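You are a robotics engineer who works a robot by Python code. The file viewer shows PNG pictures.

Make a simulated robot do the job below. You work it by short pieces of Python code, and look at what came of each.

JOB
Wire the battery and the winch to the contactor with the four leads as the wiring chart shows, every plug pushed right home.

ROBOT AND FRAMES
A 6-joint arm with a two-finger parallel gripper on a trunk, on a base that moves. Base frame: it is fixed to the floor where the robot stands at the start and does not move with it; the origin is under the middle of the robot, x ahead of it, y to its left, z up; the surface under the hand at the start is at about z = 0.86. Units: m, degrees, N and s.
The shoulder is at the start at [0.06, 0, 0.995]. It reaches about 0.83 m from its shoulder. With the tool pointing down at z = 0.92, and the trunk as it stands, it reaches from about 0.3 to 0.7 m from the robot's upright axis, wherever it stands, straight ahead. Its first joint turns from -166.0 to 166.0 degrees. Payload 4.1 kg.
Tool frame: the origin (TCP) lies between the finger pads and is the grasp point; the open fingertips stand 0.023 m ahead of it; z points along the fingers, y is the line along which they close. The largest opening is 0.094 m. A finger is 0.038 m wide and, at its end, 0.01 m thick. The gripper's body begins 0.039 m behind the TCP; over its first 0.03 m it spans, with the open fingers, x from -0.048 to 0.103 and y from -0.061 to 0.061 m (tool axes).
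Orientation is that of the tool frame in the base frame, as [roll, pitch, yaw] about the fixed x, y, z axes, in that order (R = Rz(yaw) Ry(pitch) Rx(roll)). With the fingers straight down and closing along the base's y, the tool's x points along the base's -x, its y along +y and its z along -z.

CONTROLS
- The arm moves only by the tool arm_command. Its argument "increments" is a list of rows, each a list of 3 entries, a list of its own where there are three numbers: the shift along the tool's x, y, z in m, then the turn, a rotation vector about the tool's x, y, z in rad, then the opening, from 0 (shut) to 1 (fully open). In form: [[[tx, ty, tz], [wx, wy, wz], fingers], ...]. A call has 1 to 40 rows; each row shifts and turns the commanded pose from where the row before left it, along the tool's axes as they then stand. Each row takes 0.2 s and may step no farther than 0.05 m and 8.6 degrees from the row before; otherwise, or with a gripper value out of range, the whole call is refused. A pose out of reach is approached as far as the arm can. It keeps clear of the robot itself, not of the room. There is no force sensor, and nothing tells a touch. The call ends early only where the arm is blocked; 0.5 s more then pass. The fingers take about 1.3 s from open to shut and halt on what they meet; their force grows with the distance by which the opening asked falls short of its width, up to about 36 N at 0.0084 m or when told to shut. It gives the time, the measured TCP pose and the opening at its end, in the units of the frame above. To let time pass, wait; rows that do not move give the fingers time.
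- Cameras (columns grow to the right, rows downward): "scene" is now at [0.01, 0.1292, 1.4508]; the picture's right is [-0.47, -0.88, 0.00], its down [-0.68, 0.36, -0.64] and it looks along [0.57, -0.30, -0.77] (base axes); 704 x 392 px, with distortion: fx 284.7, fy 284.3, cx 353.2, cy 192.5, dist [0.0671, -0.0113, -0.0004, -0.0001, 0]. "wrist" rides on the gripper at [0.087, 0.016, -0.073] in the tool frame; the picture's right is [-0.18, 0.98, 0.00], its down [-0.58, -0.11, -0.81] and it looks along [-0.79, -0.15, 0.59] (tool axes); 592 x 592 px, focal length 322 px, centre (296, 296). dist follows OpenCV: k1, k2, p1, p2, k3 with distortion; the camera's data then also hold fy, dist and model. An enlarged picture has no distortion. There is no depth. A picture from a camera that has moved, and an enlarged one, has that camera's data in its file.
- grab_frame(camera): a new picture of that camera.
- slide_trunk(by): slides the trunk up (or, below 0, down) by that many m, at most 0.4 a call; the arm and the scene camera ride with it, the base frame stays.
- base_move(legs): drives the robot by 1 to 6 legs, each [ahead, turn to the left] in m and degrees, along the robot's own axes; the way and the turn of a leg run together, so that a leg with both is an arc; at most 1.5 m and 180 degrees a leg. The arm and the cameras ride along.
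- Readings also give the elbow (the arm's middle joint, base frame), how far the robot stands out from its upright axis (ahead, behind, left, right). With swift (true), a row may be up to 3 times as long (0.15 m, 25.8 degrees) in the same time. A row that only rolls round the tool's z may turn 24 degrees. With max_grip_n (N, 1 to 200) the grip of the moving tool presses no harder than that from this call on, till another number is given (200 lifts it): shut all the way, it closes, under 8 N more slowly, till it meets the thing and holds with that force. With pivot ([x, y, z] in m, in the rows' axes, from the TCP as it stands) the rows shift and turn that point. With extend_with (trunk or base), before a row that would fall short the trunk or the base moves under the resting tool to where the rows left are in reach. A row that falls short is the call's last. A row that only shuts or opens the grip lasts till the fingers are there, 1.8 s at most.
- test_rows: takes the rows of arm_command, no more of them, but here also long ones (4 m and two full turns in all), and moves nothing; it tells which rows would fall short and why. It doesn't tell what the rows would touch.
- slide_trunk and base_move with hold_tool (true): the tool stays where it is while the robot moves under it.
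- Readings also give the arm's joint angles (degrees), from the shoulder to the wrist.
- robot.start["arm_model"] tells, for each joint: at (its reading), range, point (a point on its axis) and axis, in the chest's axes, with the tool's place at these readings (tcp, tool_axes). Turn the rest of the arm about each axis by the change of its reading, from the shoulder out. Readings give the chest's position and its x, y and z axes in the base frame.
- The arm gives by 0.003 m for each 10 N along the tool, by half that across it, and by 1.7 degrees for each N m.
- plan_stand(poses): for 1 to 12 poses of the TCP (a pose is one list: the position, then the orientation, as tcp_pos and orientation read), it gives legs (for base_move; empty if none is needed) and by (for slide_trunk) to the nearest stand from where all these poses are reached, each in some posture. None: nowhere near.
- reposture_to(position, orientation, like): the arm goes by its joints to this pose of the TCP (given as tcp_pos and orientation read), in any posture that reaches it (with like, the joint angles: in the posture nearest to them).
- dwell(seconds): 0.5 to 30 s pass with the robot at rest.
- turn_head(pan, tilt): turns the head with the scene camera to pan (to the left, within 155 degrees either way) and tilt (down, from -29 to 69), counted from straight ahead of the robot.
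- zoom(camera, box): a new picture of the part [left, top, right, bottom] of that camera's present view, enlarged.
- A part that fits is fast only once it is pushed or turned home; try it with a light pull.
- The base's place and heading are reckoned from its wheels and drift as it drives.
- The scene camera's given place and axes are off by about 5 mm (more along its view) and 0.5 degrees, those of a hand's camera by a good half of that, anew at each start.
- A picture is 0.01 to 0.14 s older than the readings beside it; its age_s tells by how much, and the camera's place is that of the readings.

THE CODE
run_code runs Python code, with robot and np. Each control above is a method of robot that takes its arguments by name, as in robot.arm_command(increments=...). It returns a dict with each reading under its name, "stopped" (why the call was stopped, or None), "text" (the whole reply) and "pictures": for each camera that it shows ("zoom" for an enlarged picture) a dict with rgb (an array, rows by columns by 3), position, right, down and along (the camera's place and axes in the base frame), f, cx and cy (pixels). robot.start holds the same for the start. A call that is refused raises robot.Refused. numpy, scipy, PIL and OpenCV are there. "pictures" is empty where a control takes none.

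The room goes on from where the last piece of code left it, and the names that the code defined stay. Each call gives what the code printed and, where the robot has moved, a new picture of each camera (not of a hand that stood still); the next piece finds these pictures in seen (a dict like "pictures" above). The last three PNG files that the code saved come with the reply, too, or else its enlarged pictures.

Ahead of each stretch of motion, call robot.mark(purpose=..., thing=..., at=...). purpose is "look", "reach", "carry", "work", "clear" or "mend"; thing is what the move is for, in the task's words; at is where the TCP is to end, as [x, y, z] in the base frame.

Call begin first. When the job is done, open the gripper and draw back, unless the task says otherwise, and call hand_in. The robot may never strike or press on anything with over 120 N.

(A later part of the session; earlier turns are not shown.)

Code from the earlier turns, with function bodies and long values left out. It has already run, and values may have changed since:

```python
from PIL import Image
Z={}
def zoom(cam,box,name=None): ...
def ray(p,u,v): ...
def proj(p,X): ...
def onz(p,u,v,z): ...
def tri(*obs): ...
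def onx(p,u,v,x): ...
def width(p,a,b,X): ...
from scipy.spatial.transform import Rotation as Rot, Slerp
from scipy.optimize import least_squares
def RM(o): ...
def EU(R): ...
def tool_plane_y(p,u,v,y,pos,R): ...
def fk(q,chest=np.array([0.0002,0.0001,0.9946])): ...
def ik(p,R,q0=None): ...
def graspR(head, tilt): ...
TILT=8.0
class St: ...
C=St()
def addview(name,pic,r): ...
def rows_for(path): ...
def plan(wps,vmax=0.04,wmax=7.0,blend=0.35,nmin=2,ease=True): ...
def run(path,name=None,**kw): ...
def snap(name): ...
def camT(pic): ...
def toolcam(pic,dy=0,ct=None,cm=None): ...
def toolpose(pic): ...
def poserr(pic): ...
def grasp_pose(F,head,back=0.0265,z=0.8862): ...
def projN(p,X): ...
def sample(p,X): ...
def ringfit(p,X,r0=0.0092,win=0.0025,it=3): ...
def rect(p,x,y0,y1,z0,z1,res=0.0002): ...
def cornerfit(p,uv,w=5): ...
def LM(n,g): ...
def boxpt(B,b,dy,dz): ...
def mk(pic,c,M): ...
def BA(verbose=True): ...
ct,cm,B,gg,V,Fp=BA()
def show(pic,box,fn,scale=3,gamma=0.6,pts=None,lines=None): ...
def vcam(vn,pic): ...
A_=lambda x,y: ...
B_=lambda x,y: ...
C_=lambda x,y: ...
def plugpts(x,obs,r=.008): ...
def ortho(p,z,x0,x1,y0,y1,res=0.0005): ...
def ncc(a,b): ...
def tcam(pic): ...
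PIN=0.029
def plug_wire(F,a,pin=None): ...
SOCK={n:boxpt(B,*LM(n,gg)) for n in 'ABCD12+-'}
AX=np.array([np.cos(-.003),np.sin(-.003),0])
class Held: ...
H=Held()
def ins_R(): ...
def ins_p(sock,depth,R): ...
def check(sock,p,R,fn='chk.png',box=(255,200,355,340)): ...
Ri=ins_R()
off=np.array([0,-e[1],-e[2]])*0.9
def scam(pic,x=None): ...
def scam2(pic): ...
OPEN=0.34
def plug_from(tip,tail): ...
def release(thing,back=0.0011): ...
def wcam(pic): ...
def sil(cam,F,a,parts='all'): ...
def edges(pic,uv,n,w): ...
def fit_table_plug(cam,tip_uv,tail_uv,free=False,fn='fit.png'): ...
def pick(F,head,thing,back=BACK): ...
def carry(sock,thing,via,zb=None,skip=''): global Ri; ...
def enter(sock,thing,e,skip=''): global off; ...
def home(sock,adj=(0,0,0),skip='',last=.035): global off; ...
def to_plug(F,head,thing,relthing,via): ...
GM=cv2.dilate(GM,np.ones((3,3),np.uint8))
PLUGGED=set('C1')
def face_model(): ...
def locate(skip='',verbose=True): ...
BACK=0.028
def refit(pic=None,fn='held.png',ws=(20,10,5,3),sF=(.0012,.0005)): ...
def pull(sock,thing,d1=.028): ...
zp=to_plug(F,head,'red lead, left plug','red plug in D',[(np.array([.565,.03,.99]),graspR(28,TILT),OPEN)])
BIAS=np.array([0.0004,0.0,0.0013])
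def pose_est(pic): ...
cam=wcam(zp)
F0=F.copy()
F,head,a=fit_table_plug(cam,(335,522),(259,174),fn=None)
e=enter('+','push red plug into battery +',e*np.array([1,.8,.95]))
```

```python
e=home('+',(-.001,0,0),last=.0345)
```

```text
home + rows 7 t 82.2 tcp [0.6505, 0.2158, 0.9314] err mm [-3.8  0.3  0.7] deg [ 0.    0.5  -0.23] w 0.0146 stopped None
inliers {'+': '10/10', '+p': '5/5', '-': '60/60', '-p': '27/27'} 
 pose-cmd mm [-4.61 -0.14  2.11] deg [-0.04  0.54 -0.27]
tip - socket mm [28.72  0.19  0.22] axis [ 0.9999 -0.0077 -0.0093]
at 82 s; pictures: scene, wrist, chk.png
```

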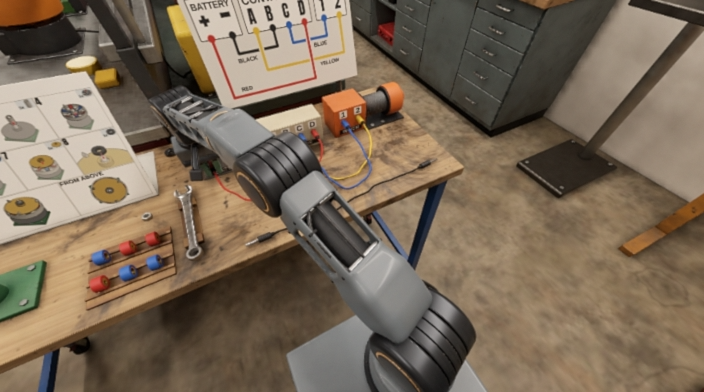

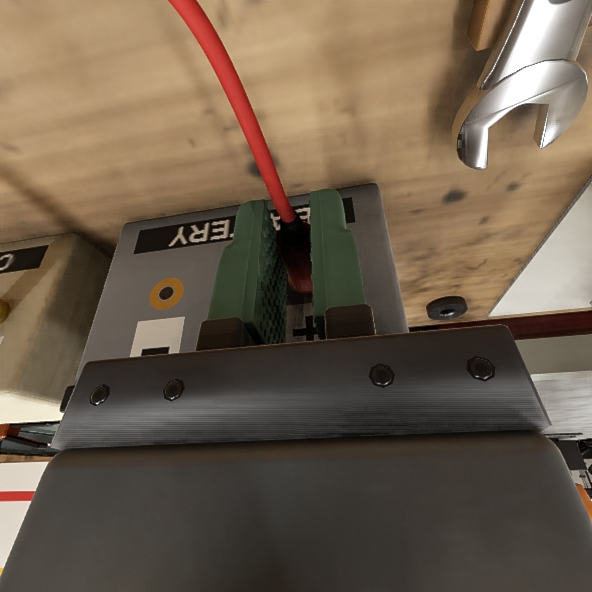

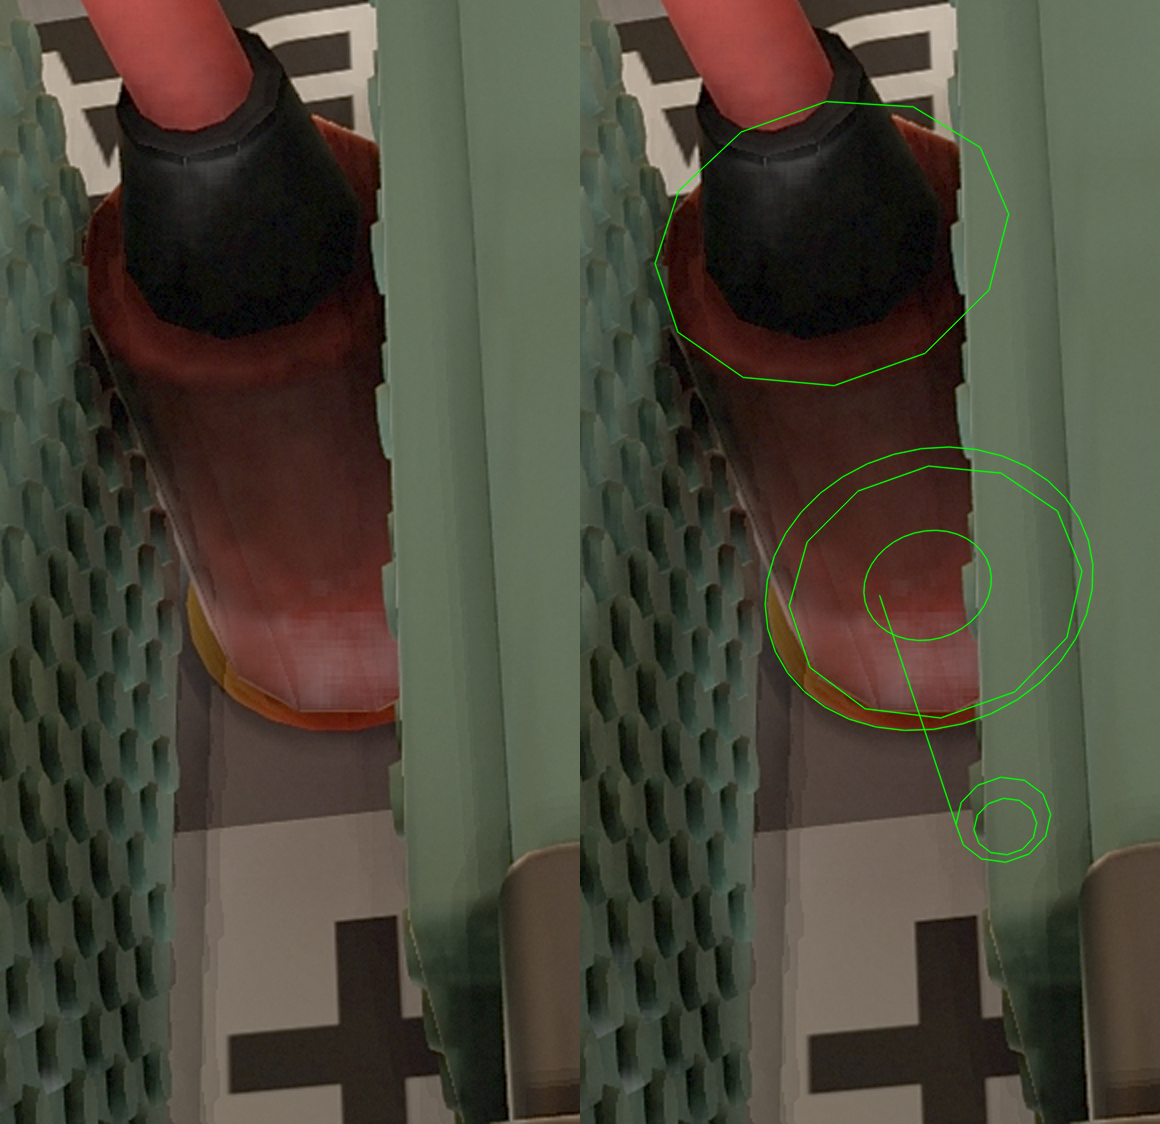

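```python
e=pull('+','light pull on red plug in +',.0272)
z=zoom('scene',[180,185,310,260],'sL');Image.fromarray(z['rgb']).save('s.png')
```

```text
pull + rows 2 t 82.9 tcp [0.6499, 0.2155, 0.9322] err mm [ 2.9 -0.   1.5] deg [ 0.2 -0.3 -0. ] w 0.0146 stopped None
inliers {'+': '11/11', '+p': '4/4', '-': '60/60', '-p': '26/26'} 
 pose-cmd mm [ 2.4  -0.47  1.48] deg [ 0.22 -0.25 -0.04]
tip - socket mm [28.68  0.19  0.37] axis [ 1.     -0.0037  0.0044]
at 83 s; pictures: scene, wrist, chk.png, s.png
```

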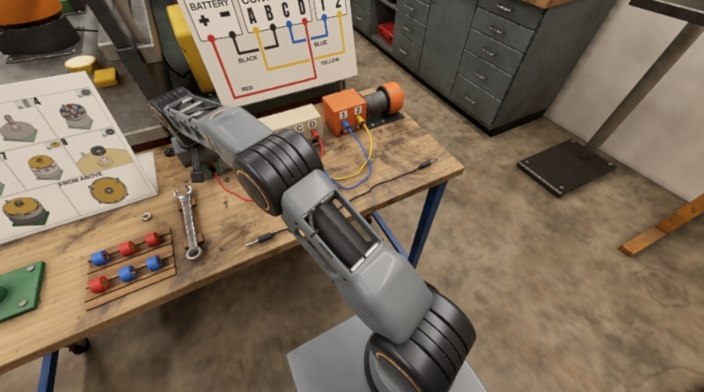

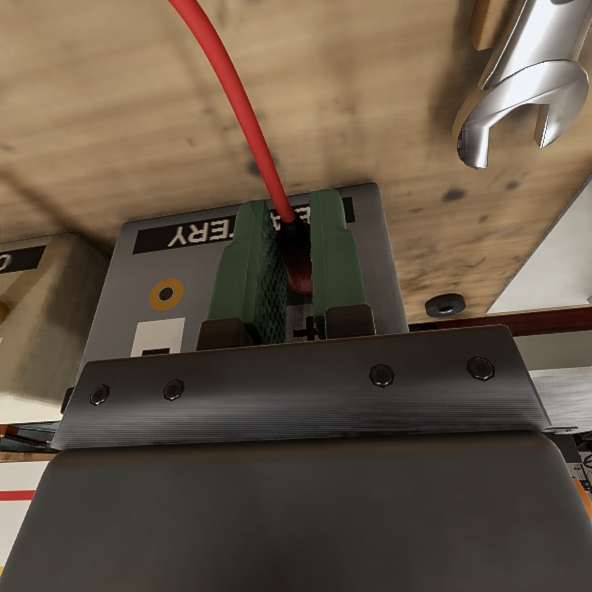

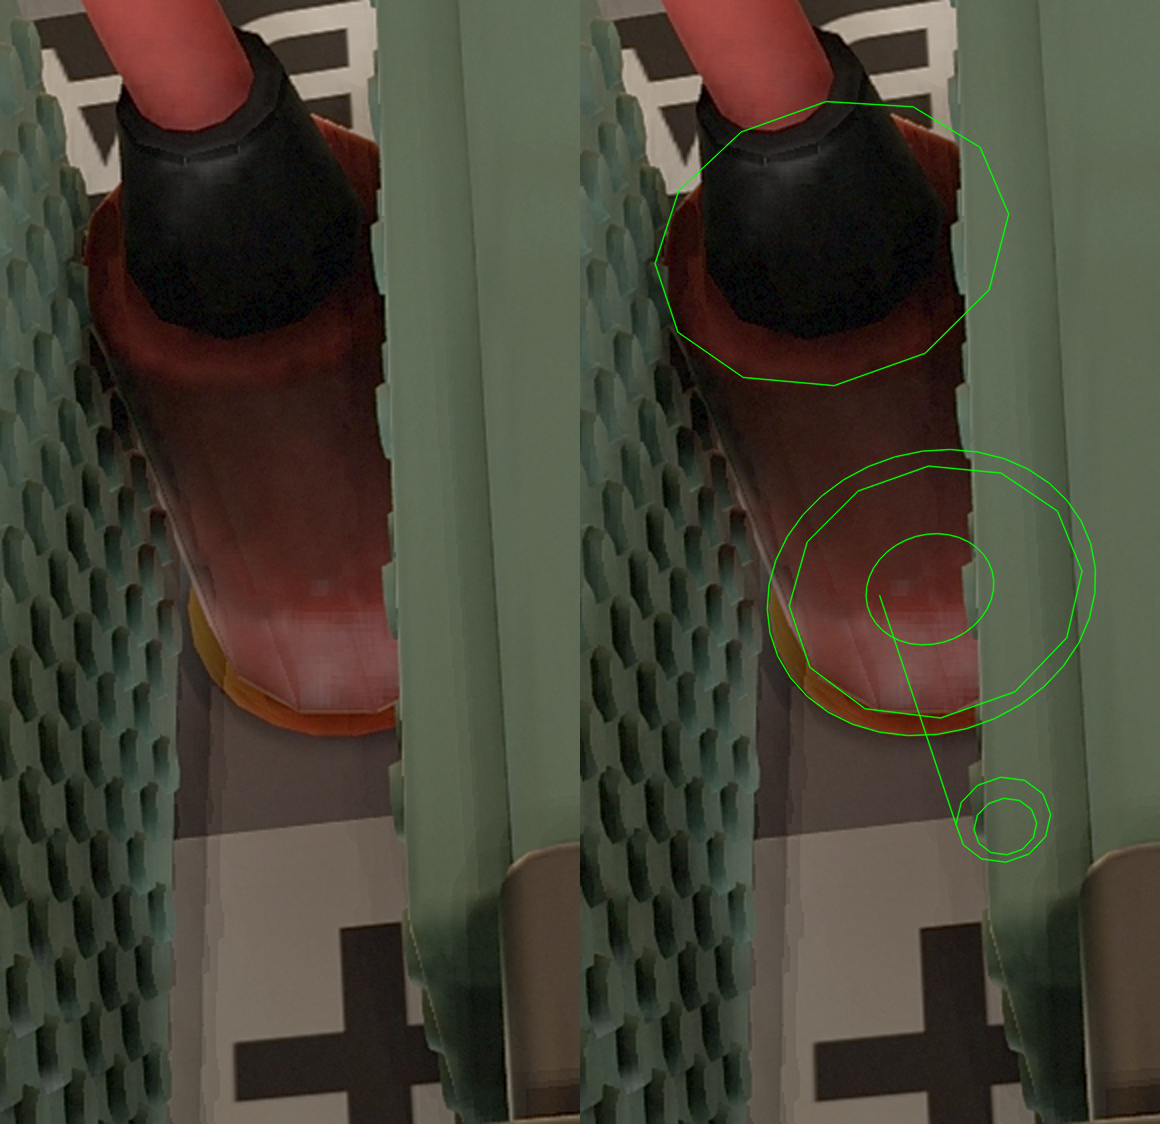

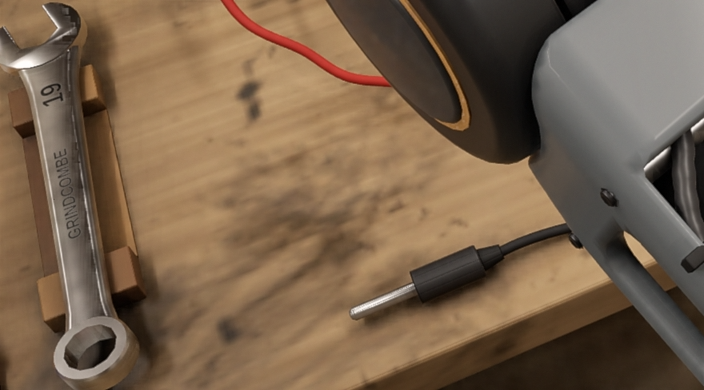

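```python
PLUGGED.add('+');BIAS=np.array([0.0007,0.0,0.0014])
s_=scam2(Z['sL']);F,head=plug_from(onz(s_,351,314,.867),onz(s_,502,249,.867));print(F,head)
zp=to_plug(F,head,'black lead, left plug','red plug in +',[(np.array([.53,.18,.985]),graspR(42,TILT),OPEN)])
print(poserr(zp),fk(C.last['joint angles'])[0]-C.p)
```

```text
[0.4196 0.1742 0.867 ] 91.19217847990988
every row is in reach
open rows 2 t 83.8 tcp [0.6486, 0.2163, 0.9335] err mm [0.5 0.8 2.8] deg [-0.   -0.1  -0.03] w 0.0274 stopped None
pre rows 17 t 87.6 tcp [0.4218, 0.141, 0.9414] err mm [1.5 2.4 2.7] deg [ 0.2  -0.19 -0.02] w 0.0316 stopped None
(array([1.31, 0.56, 2.7 ]), array([ 0.11, -0.12, -0.01])) [0.0019 0.0009 0.0024]
at 88 s; pictures: scene, wrist, 263_zoom.png
```

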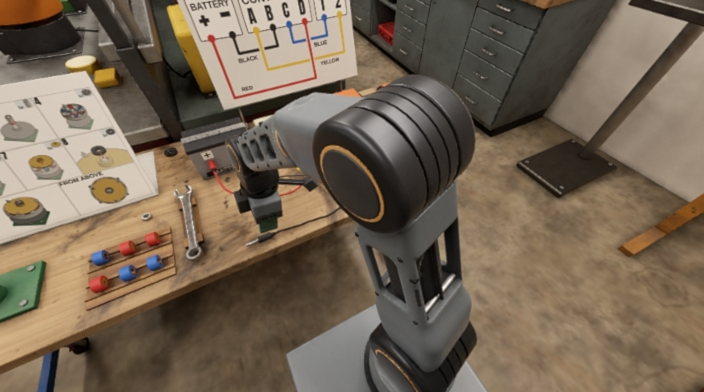

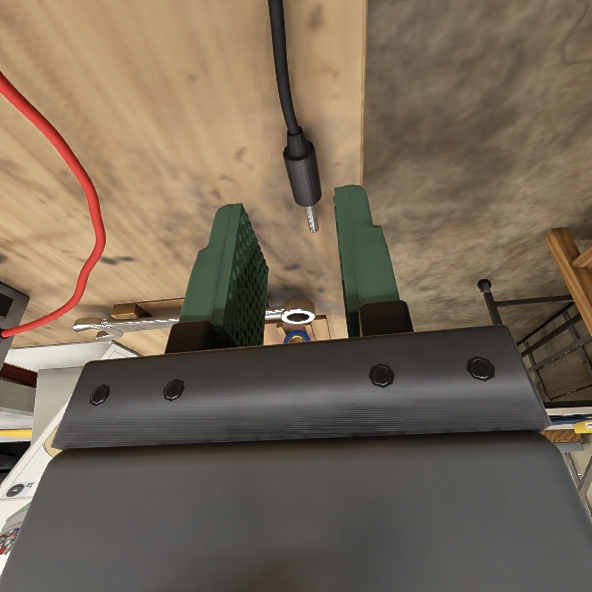

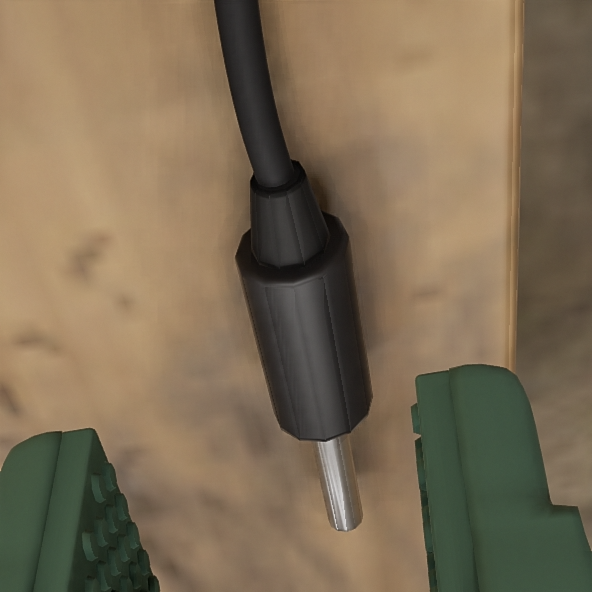

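```python
BIAS=np.array([0.0014,0.0009,0.0024])
def grasp_pose(F,head,back=0.0265,z=0.8862):
    a=np.array([np.cos(np.radians(head)),np.sin(np.radians(head)),0])
    p=np.array(F)-a*back;p[2]=z;return p-BIAS,graspR(head,TILT)
ZG=0.8855
cam=wcam(zp);F0=F.copy()
fit_table_plug(cam,(346,522),(277,175),True,None)
F,head,a=fit_table_plug(cam,(346,522),(277,175),fn=None)
assert np.linalg.norm(F-F0)<.006
_=pick(F,head,'black lead, left plug',BACK)
```

```text
F [0.4197 0.1757 0.8661] head 91.21 pitch 0.4 median res 0.63
F [0.4197 0.1747 0.867 ] head 91.2 pitch 0.0 median res 0.54
pick rows 6 t 89.7 tcp [0.4195, 0.1467, 0.8864] err mm [0.7 0.9 3.3] deg [ 0.1   0.2  -0.08] w 0.0141 stopped None
prior F [-0.0253 -0.0003  0.0225] a [-0.99    0.0015  0.1409]
held F [-0.0252 -0.0001  0.0222] a [-0.99    0.      0.1409] change [-0.07  0.25 -0.06]
at 90 s; pictures: scene, wrist, held.png
```

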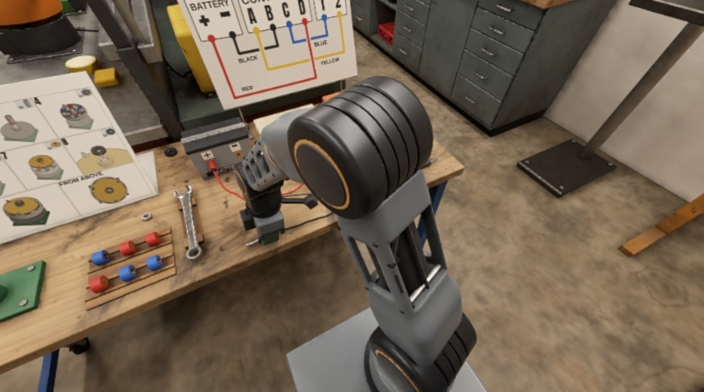

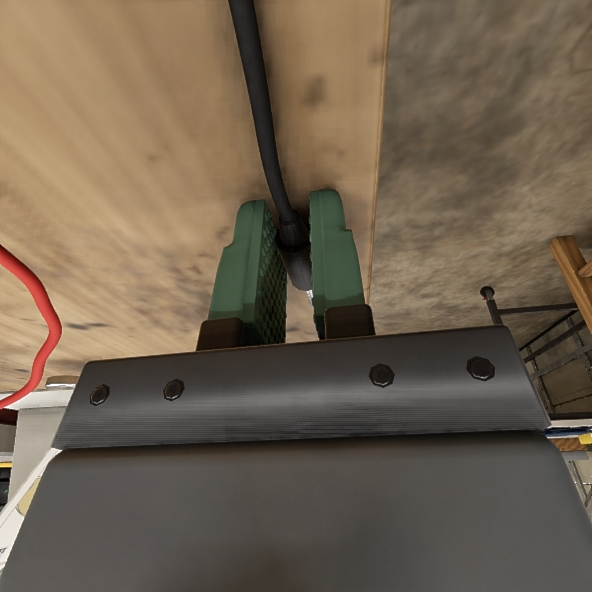

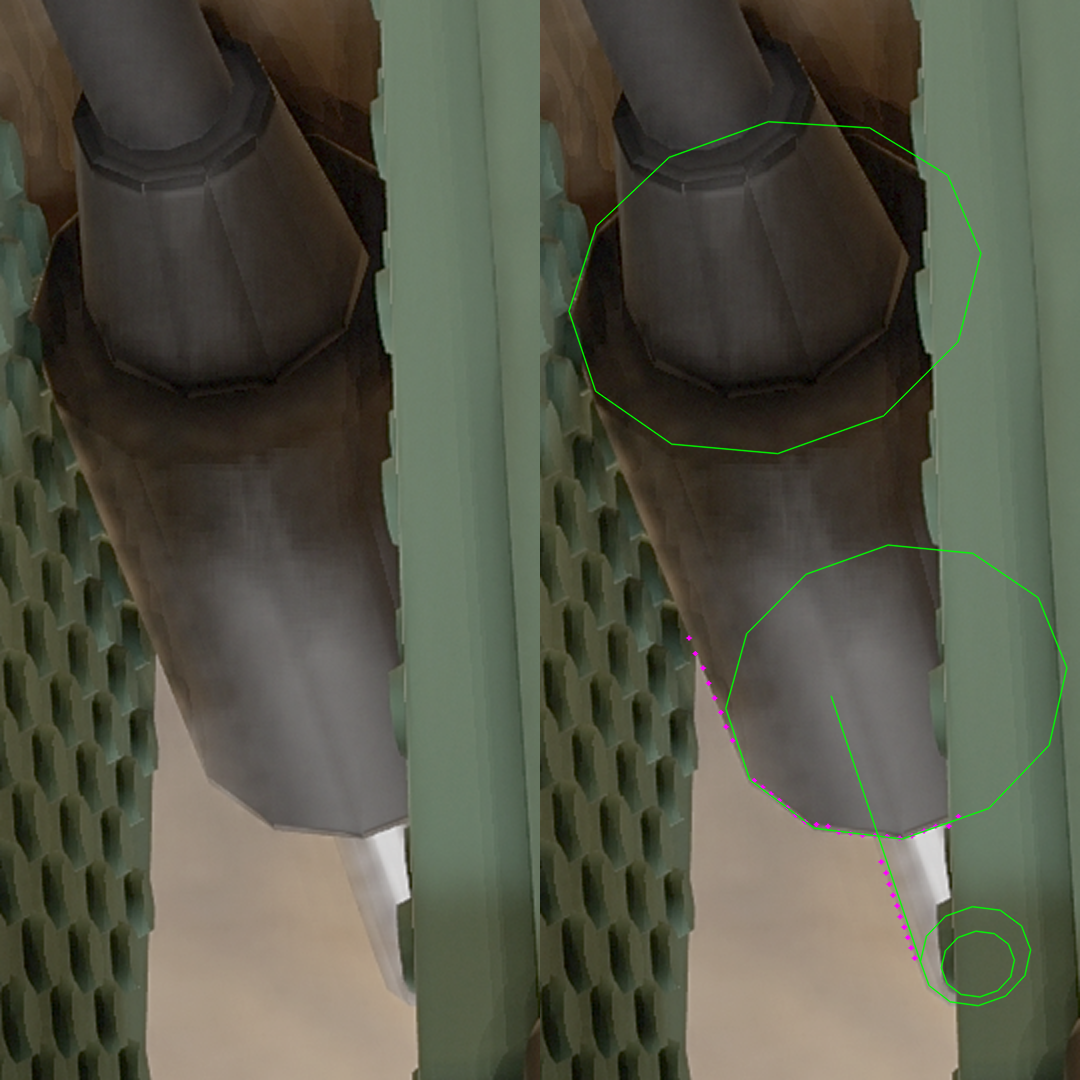

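```python
BIAS=np.array([0.0014,0.0003,0.0024])
def ins_p(sock,depth,R):
    return SOCK[sock]+AX*depth-R@(H.F+H.a*PIN)-BIAS
def locate(skip='',verbose=True):
    r=C.last;pt,Rt=np.array(r['tcp_pos']),RM(r['orientation'])
    boxes=[[0,205,215,420],[250,235,390,375],[375,190,592,407]]
    pics=[zoom('wrist',b) for b in boxes];pc,Rc=toolpose(pics[0]);pa=C.p+BIAS
    pp=(pt*2+pc+pa)/4 if np.linalg.norm(pt-pa)<.003 else (pt*2+pc)/3;Rp=Rot.from_matrix([Rt,Rc]).mean().as_matrix()
    P,T,N=face_model();x=np.zeros(6);full=dict(f=321.5,cx=296,cy=296,rgb=None)
    def cams(x,pic):
        RR=Rot.from_rotvec(x[3:]).as_matrix()@Rp;return mk(pic,pp+x[:3]+RR@ct,RR@cm)
    for w in (4.5,2.5,1.2,.8):
        c0=cams(x,full);uv0=projN(c0,P);ok=((P-c0['position'])@c0['along']>0.02)&(uv0.min(1)>3)&(uv0.max(1)<588)
        ui=np.clip(uv0.astype(int),0,591);ok&=GM[ui[:,1],ui[:,0]]==0
        ob=[];used=np.zeros(len(P),bool)
        for pic in pics:
            cam=cams(x,pic);uv=projN(cam,P);m=ok&~used&(uv.min(1)>12)&(uv.max(1)<580);used|=m
            if not m.any(): continue
            t=projN(cam,P[m]+T[m]*1e-4)-uv[m];t/=np.linalg.norm(t,axis=1)[:,None];n=np.c_[-t[:,1],t[:,0]];sc_=pic['f']/321.5
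            ob.append((pic,P[m],n,edges(pic,uv[m],n,w*sc_),sc_,N[m]))
        def rs(x): return np.concatenate([((projN(cams(x,pic),Q)-E)*n).sum(1)/s_ for pic,Q,n,E,s_,_ in ob])
        def f(x):
            d=rs(x);c=max(.25,w*.2);return np.r_[x[:3]/.0007,x[3:]/.0012,np.sign(d)*np.sqrt(np.log1p((d/c)**2))*.8]
        x=least_squares(f,x,x_scale=.001).x
    p=pp+x[:3];R=Rot.from_rotvec(x[3:]).as_matrix()@Rp;d=rs(x);nn=np.concatenate([o[5] for o in ob])
    if verbose: print('inliers',{str(k):f'{(abs(d[nn==k])<.4).sum()}/{(nn==k).sum()}' for k in np.unique(nn)},'\n pose-aim mm',((p-pa)*1000).round(2),'deg',np.degrees(Rot.from_matrix(R@C.R.T).as_rotvec()).round(2))
    return p,R
e=carry('-','black plug to battery - socket',[(C.p+[.006,-.003,.04],graspR(85,TILT),0),(np.array([.485,.138,.952]),graspR(42,TILT),0),(np.array([.555,.143,.945]),graspR(8,TILT),0)])
```

```text
every row is in reach
pre - rows 16 t 93.4 tcp [0.6097, 0.143, 0.9328] err mm [ 0.6 -1.8  2.8] deg [-0.   -0.1   0.17] w 0.0141 stopped None
held F [-0.0252 -0.      0.0223] a [-0.99    0.      0.1409] change [-0.   -0.13  0.04]
inliers {'+p': '11/12', '-': '15/15', '-p': '3/3', 'Ap': '11/11', 'B': '60/60', 'Bp': '23/23', 'Cp': '44/44'} 
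 pose-aim mm [-0.39 -2.49 -0.66] deg [ 0.02 -0.1   0.16]
tip - socket mm [-10.36  -2.26  -0.7 ] axis [ 1.     -0.0003  0.0017]
at 93 s; pictures: scene, wrist, chk.png
```

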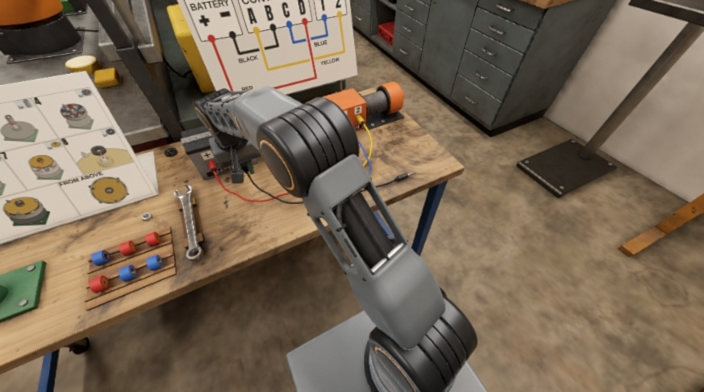

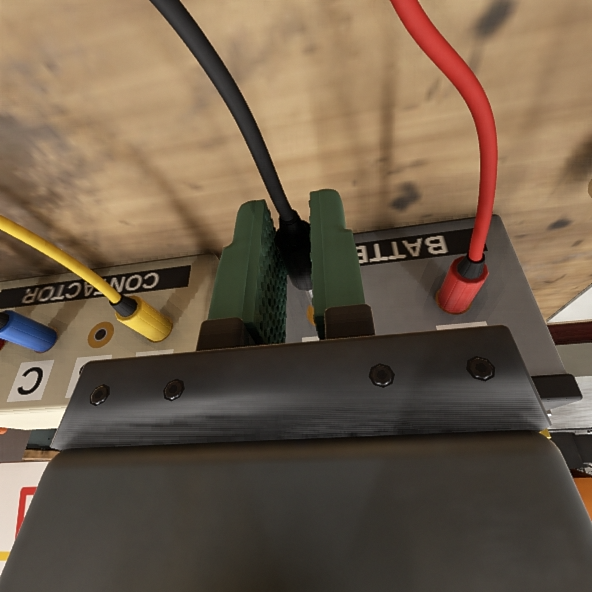

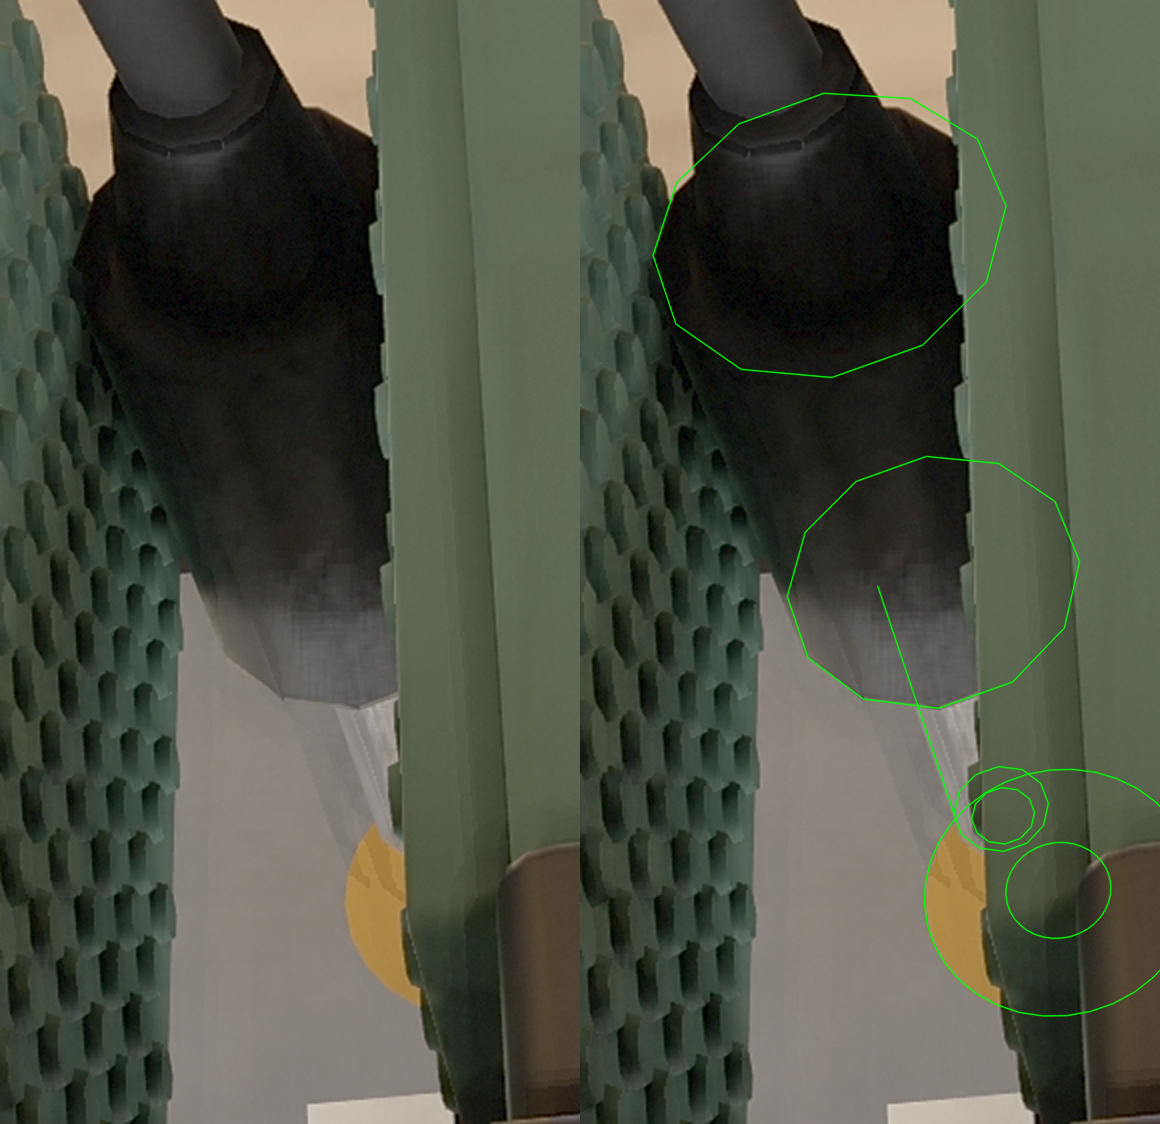

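```python
def enter(sock,thing,e,ds=(-.007,-.003,0,.003,.006)):
    global off
    base=ins_p(sock,-.010,Ri);off=(C.p-base)-np.array([0,e[1],e[2]]);off[0]=0
    robot.mark(purpose='work',thing=thing,at=list(map(float,ins_p(sock,PIN,Ri))))
    run([(ins_p(sock,d,Ri)+off,Ri,0) for d in ds],'enter '+sock)
    p,R=locate();e,_=check(sock,p,R);return e
e=enter('-','push black plug into battery -',e*np.array([1,.87,.9]),(-.008,-.005,-.002,.001,.003,.005))
```

```text
enter - rows 6 t 94.9 tcp [0.6248, 0.1463, 0.9316] err mm [ 0.7 -0.4  1. ] deg [-0.   -0.   -0.43] w 0.0141 stopped None
inliers {'+p': '17/17', '-': '21/22', '-p': '8/8', 'Ap': '17/17', 'B': '60/60', 'Bp': '34/34', 'Cp': '24/24'} 
 pose-aim mm [-0.82 -1.41 -1.02] deg [-0.03  0.02 -0.41]
tip - socket mm [ 4.17  0.16 -0.54] axis [ 0.9999 -0.0102 -0.0003]
at 95 s; pictures: scene, wrist, chk.png
```

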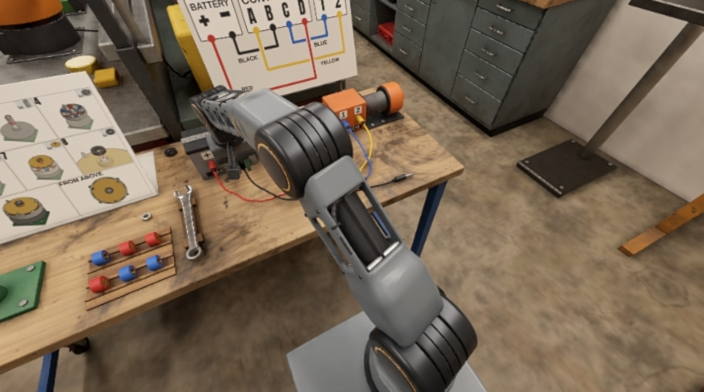

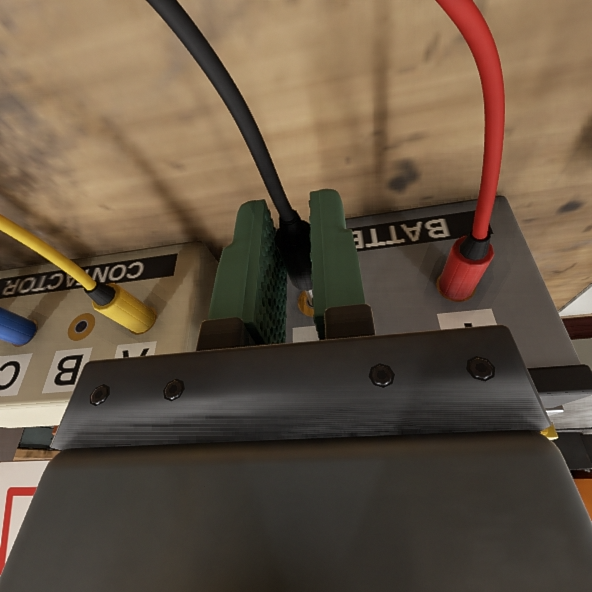

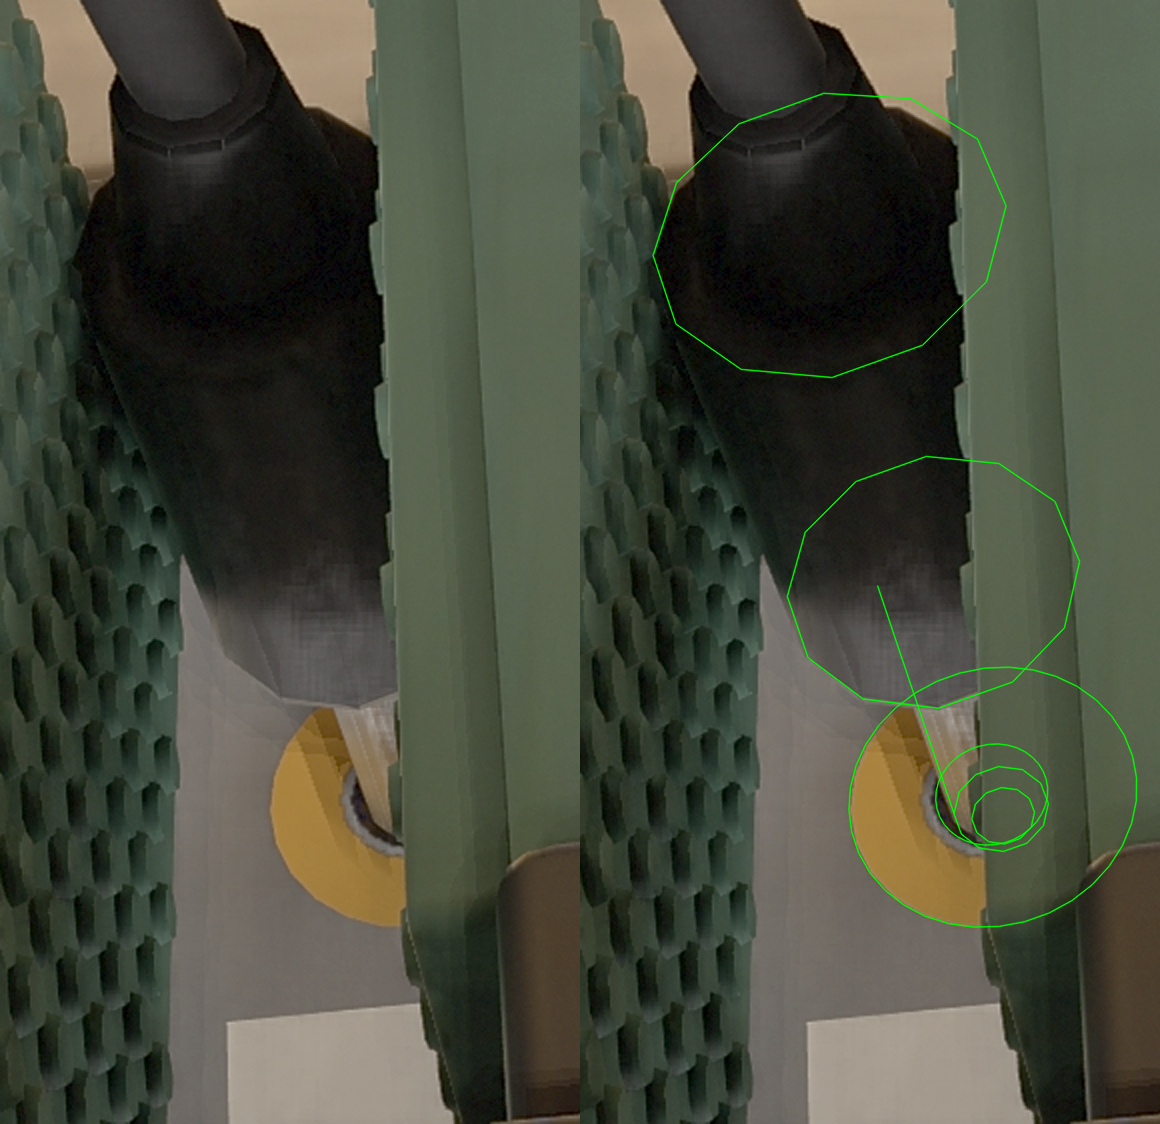

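```python
e=home('-',(.0006,0,.0002),last=.0348)
```

```text
home - rows 7 t 96.5 tcp [0.651, 0.1446, 0.9321] err mm [-3.5 -2.   1.3] deg [-0.29  0.6  -0.57] w 0.0141 stopped None
inliers {'+p': '33/33', '-': '9/10', '-p': '5/5', 'Ap': '32/32', 'B': '60/60', 'Bp': '36/36'} 
 pose-aim mm [-5.06 -1.17 -0.83] deg [-0.25  0.68 -0.57]
tip - socket mm [30.11  0.08 -0.81] axis [ 0.9998 -0.0129 -0.0119]
at 96 s; pictures: scene, wrist, chk.png
```

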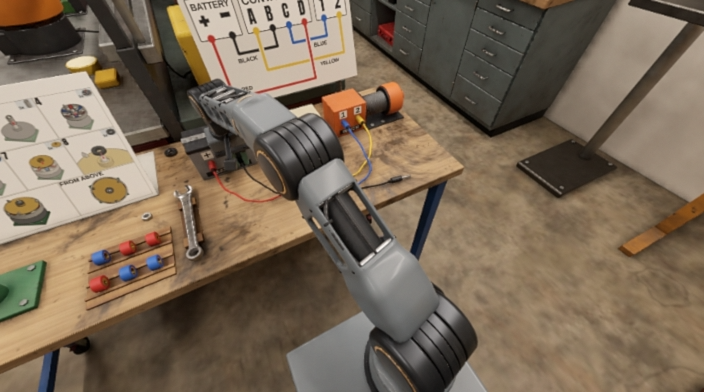

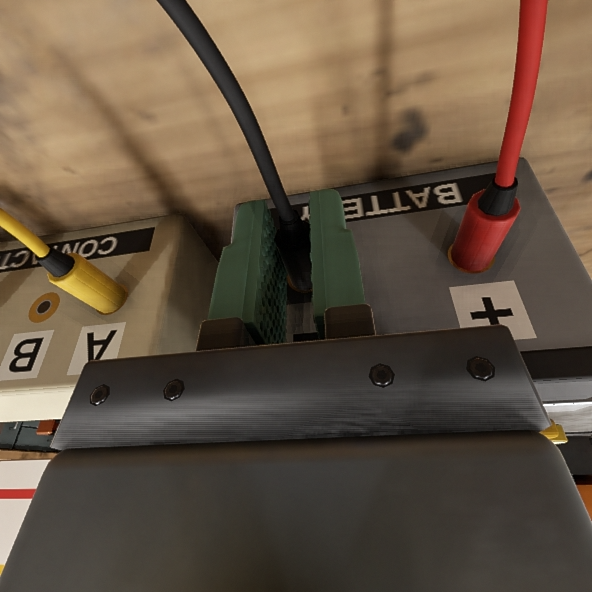

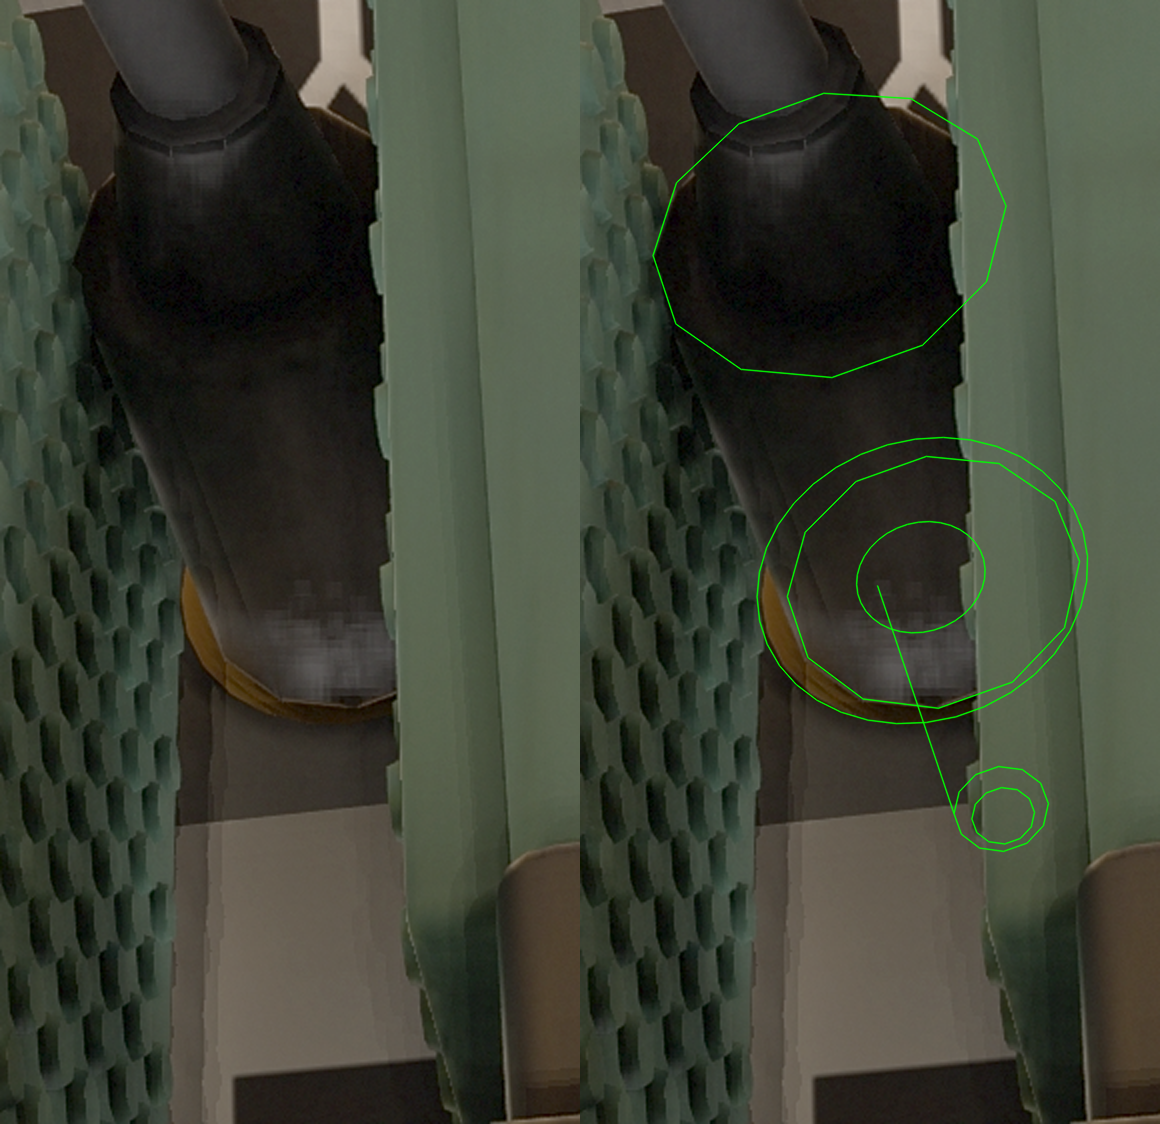

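```python
def pull(sock,thing,d1=.028):
    robot.mark(purpose='work',thing=thing,at=list(map(float,ins_p(sock,d1,Ri))))
    run([(ins_p(sock,d,Ri)+off,Ri,0) for d in (d1+.003,d1)],'pull '+sock)
    p,R=locate();e,_=check(sock,p,R);return e
e=pull('-','light pull on black plug in -',.029)
z=zoom('scene',[335,130,445,210],'sR');Image.fromarray(z['rgb']).save('s.png')
```

```text
pull - rows 2 t 97.1 tcp [0.6509, 0.1445, 0.9317] err mm [ 2.2 -2.1  0.9] deg [ 0.    0.1  -0.43] w 0.0141 stopped None
inliers {'+p': '33/33', '-': '9/10', '-p': '5/5', 'Ap': '32/32', 'B': '60/60', 'Bp': '35/35'} 
 pose-aim mm [ 0.59 -1.33 -1.23] deg [-0.07  0.14 -0.45]
tip - socket mm [30.15  0.11 -0.67] axis [ 0.9999 -0.0109 -0.0024]
at 97 s; pictures: scene, wrist, chk.png, s.png
```

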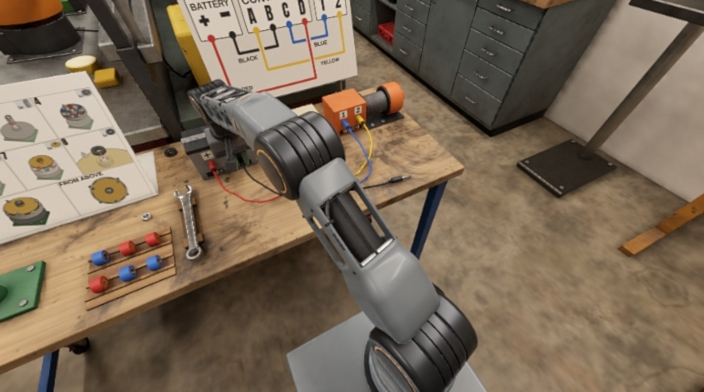

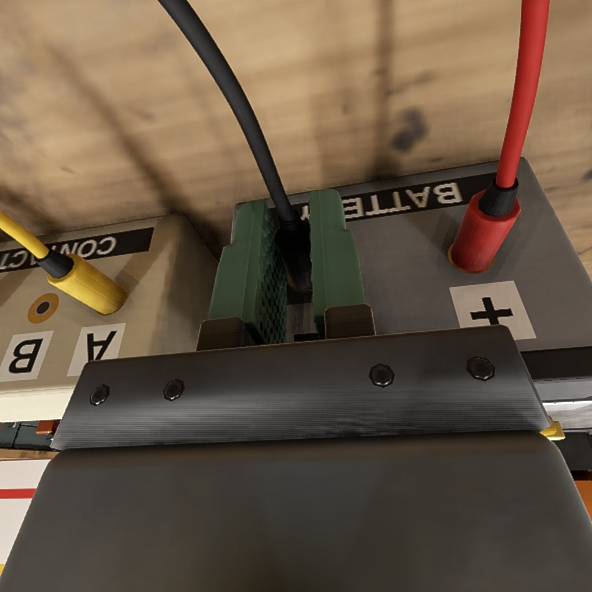

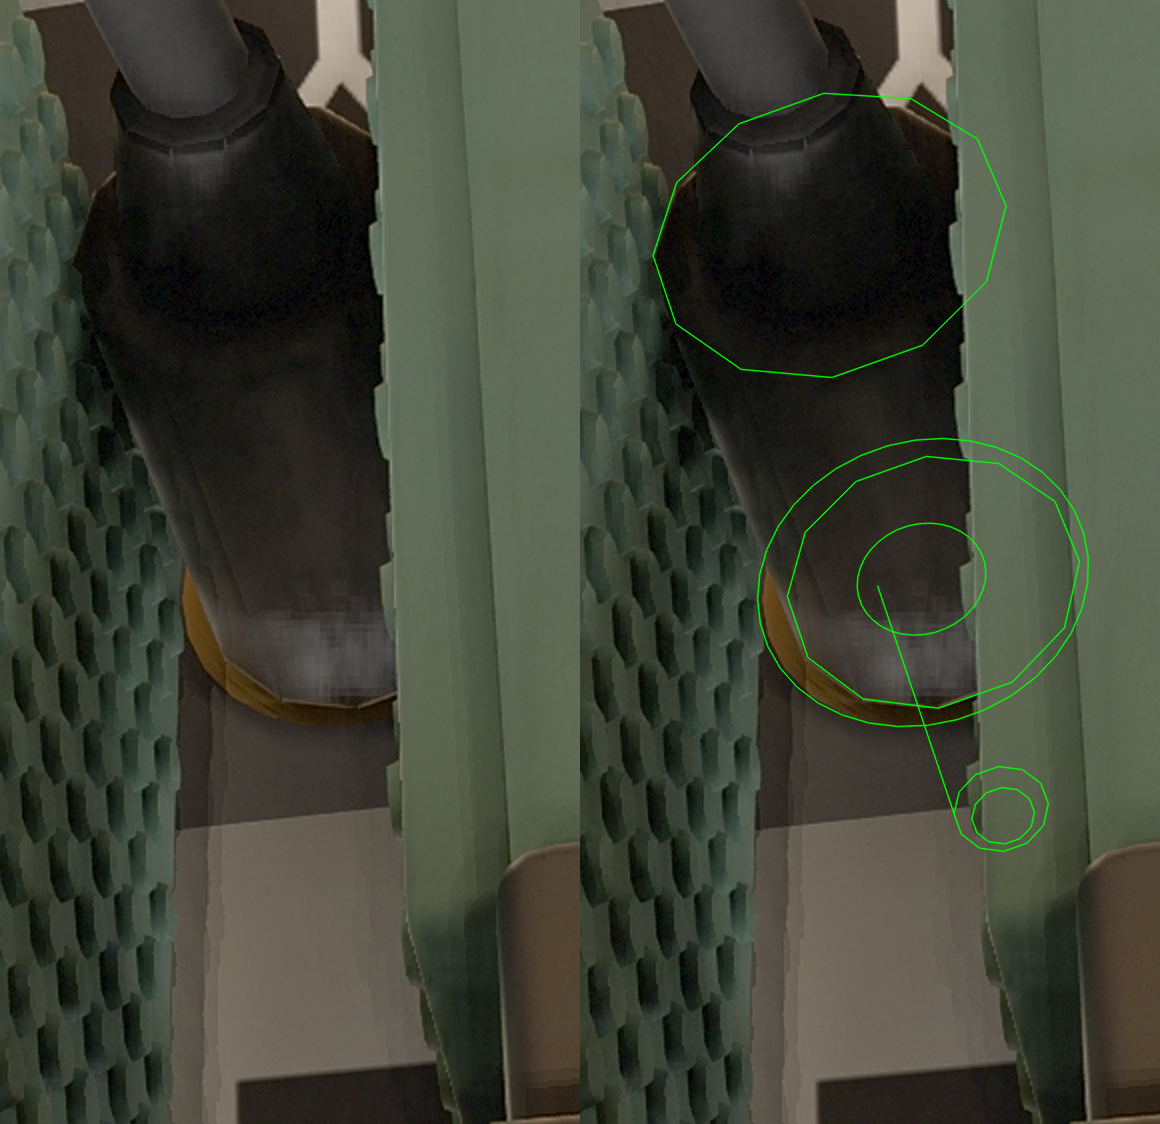

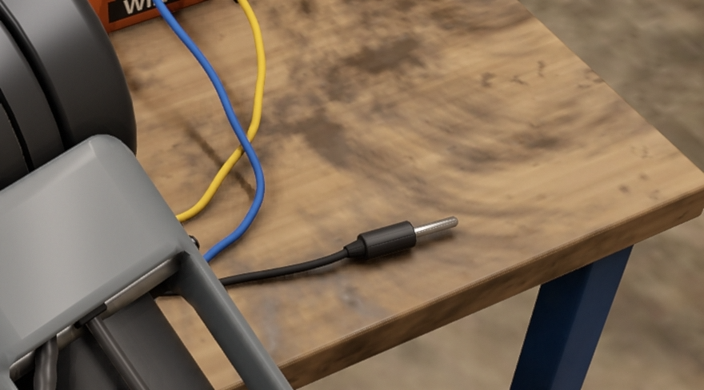

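```python
PLUGGED.add('-');BIAS=np.array([0.0008,-0.0005,0.0016])
s_=scam2(Z['sR']);F,head=plug_from(onz(s_,457,221,.867),onz(s_,346,252,.867));print(F,head)
zp=to_plug(F,head,'black lead, right plug','black plug in -',[(np.array([.535,-.03,.99]),graspR(-45,TILT),OPEN)])
print(poserr(zp),fk(C.last['joint angles'])[0]-C.p)
z=zoom('scene',[200,110,400,240],'sM');Image.fromarray(z['rgb']).save('s.png');Image.fromarray(zp['rgb']).save('p.png')
```

```text
[ 0.4292 -0.2326  0.867 ] -97.61519553317791
every row is in reach
open rows 2 t 98.0 tcp [0.6521, 0.1474, 0.9327] err mm [2.3 0.8 1.9] deg [-0.1  -0.   -0.14] w 0.0274 stopped None
pre rows 18 t 102.1 tcp [0.435, -0.1985, 0.9387] err mm [ 1.9 -1.7  0.3] deg [-0.22 -0.17 -0.26] w 0.0314 stopped None
(array([1.6 , 0.17, 0.75]), array([-0.12, -0.05, -0.14])) [ 0.0013 -0.0007  0.001 ]
at 102 s; pictures: scene, wrist, s.png, p.png
```

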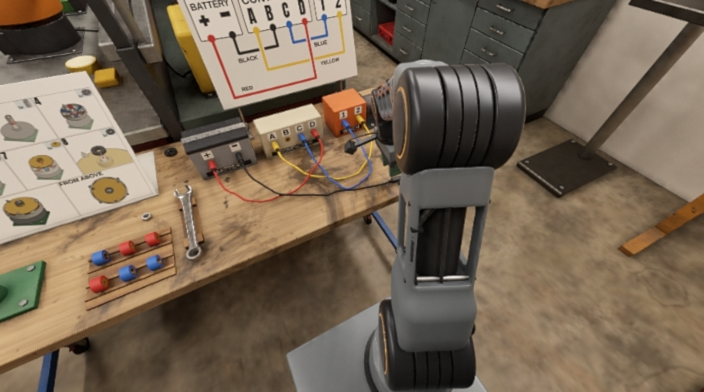

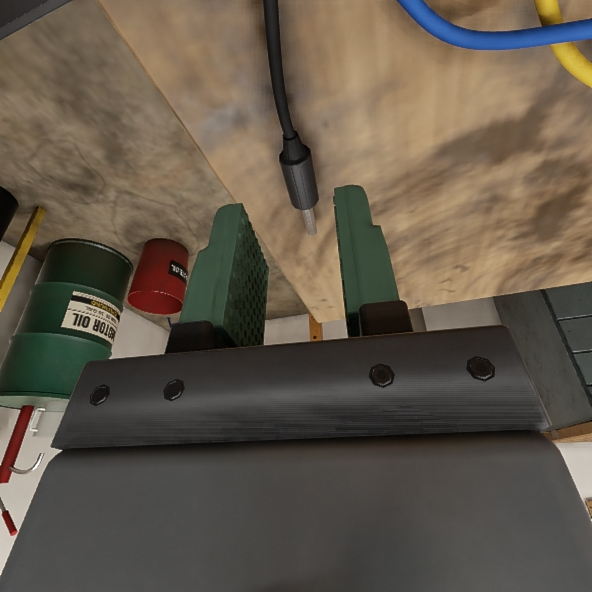

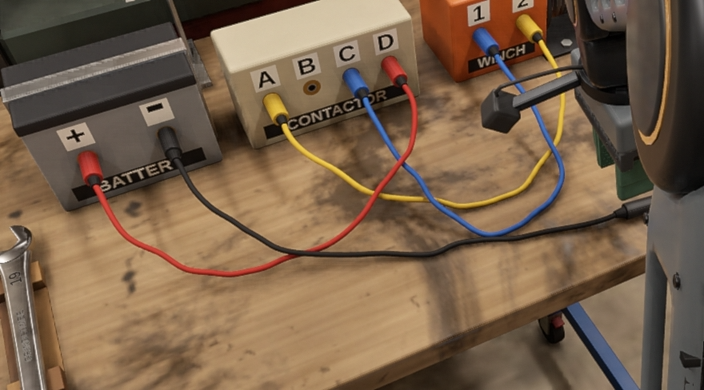

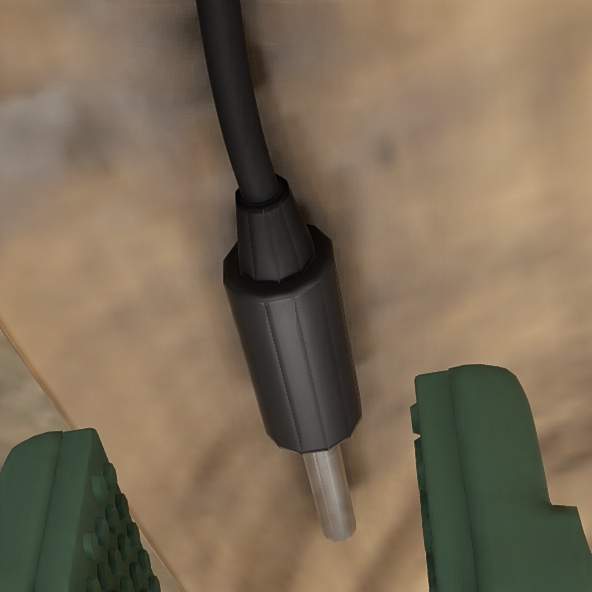

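```python
BIAS=np.array([0.0014,-0.0007,0.0010])
cam=wcam(zp);F0=F.copy()
fit_table_plug(cam,(339,532),(262,191),True,None)
F,head,a=fit_table_plug(cam,(339,532),(262,191),fn=None)
assert np.linalg.norm(F-F0)<.006
_=pick(F,head,'black lead, right plug',BACK)
```

```text
F [ 0.4296 -0.2336  0.8655] head -97.23 pitch 0.63 median res 0.5
F [ 0.43  -0.232  0.867] head -97.29 pitch 0.0 median res 0.76
pick rows 6 t 104.0 tcp [0.4338, -0.205, 0.8866] err mm [ 1.6 -1.5  2.1] deg [-0.28  0.14 -0.02] w 0.0142 stopped None
prior F [-0.0247 -0.0002  0.0231] a [-0.9896 -0.0006  0.144 ]
held F [-0.024  -0.0001  0.0229] a [-0.9896  0.      0.144 ] change [-0.69  0.11 -0.07]
at 104 s; pictures: scene, wrist, held.png
```

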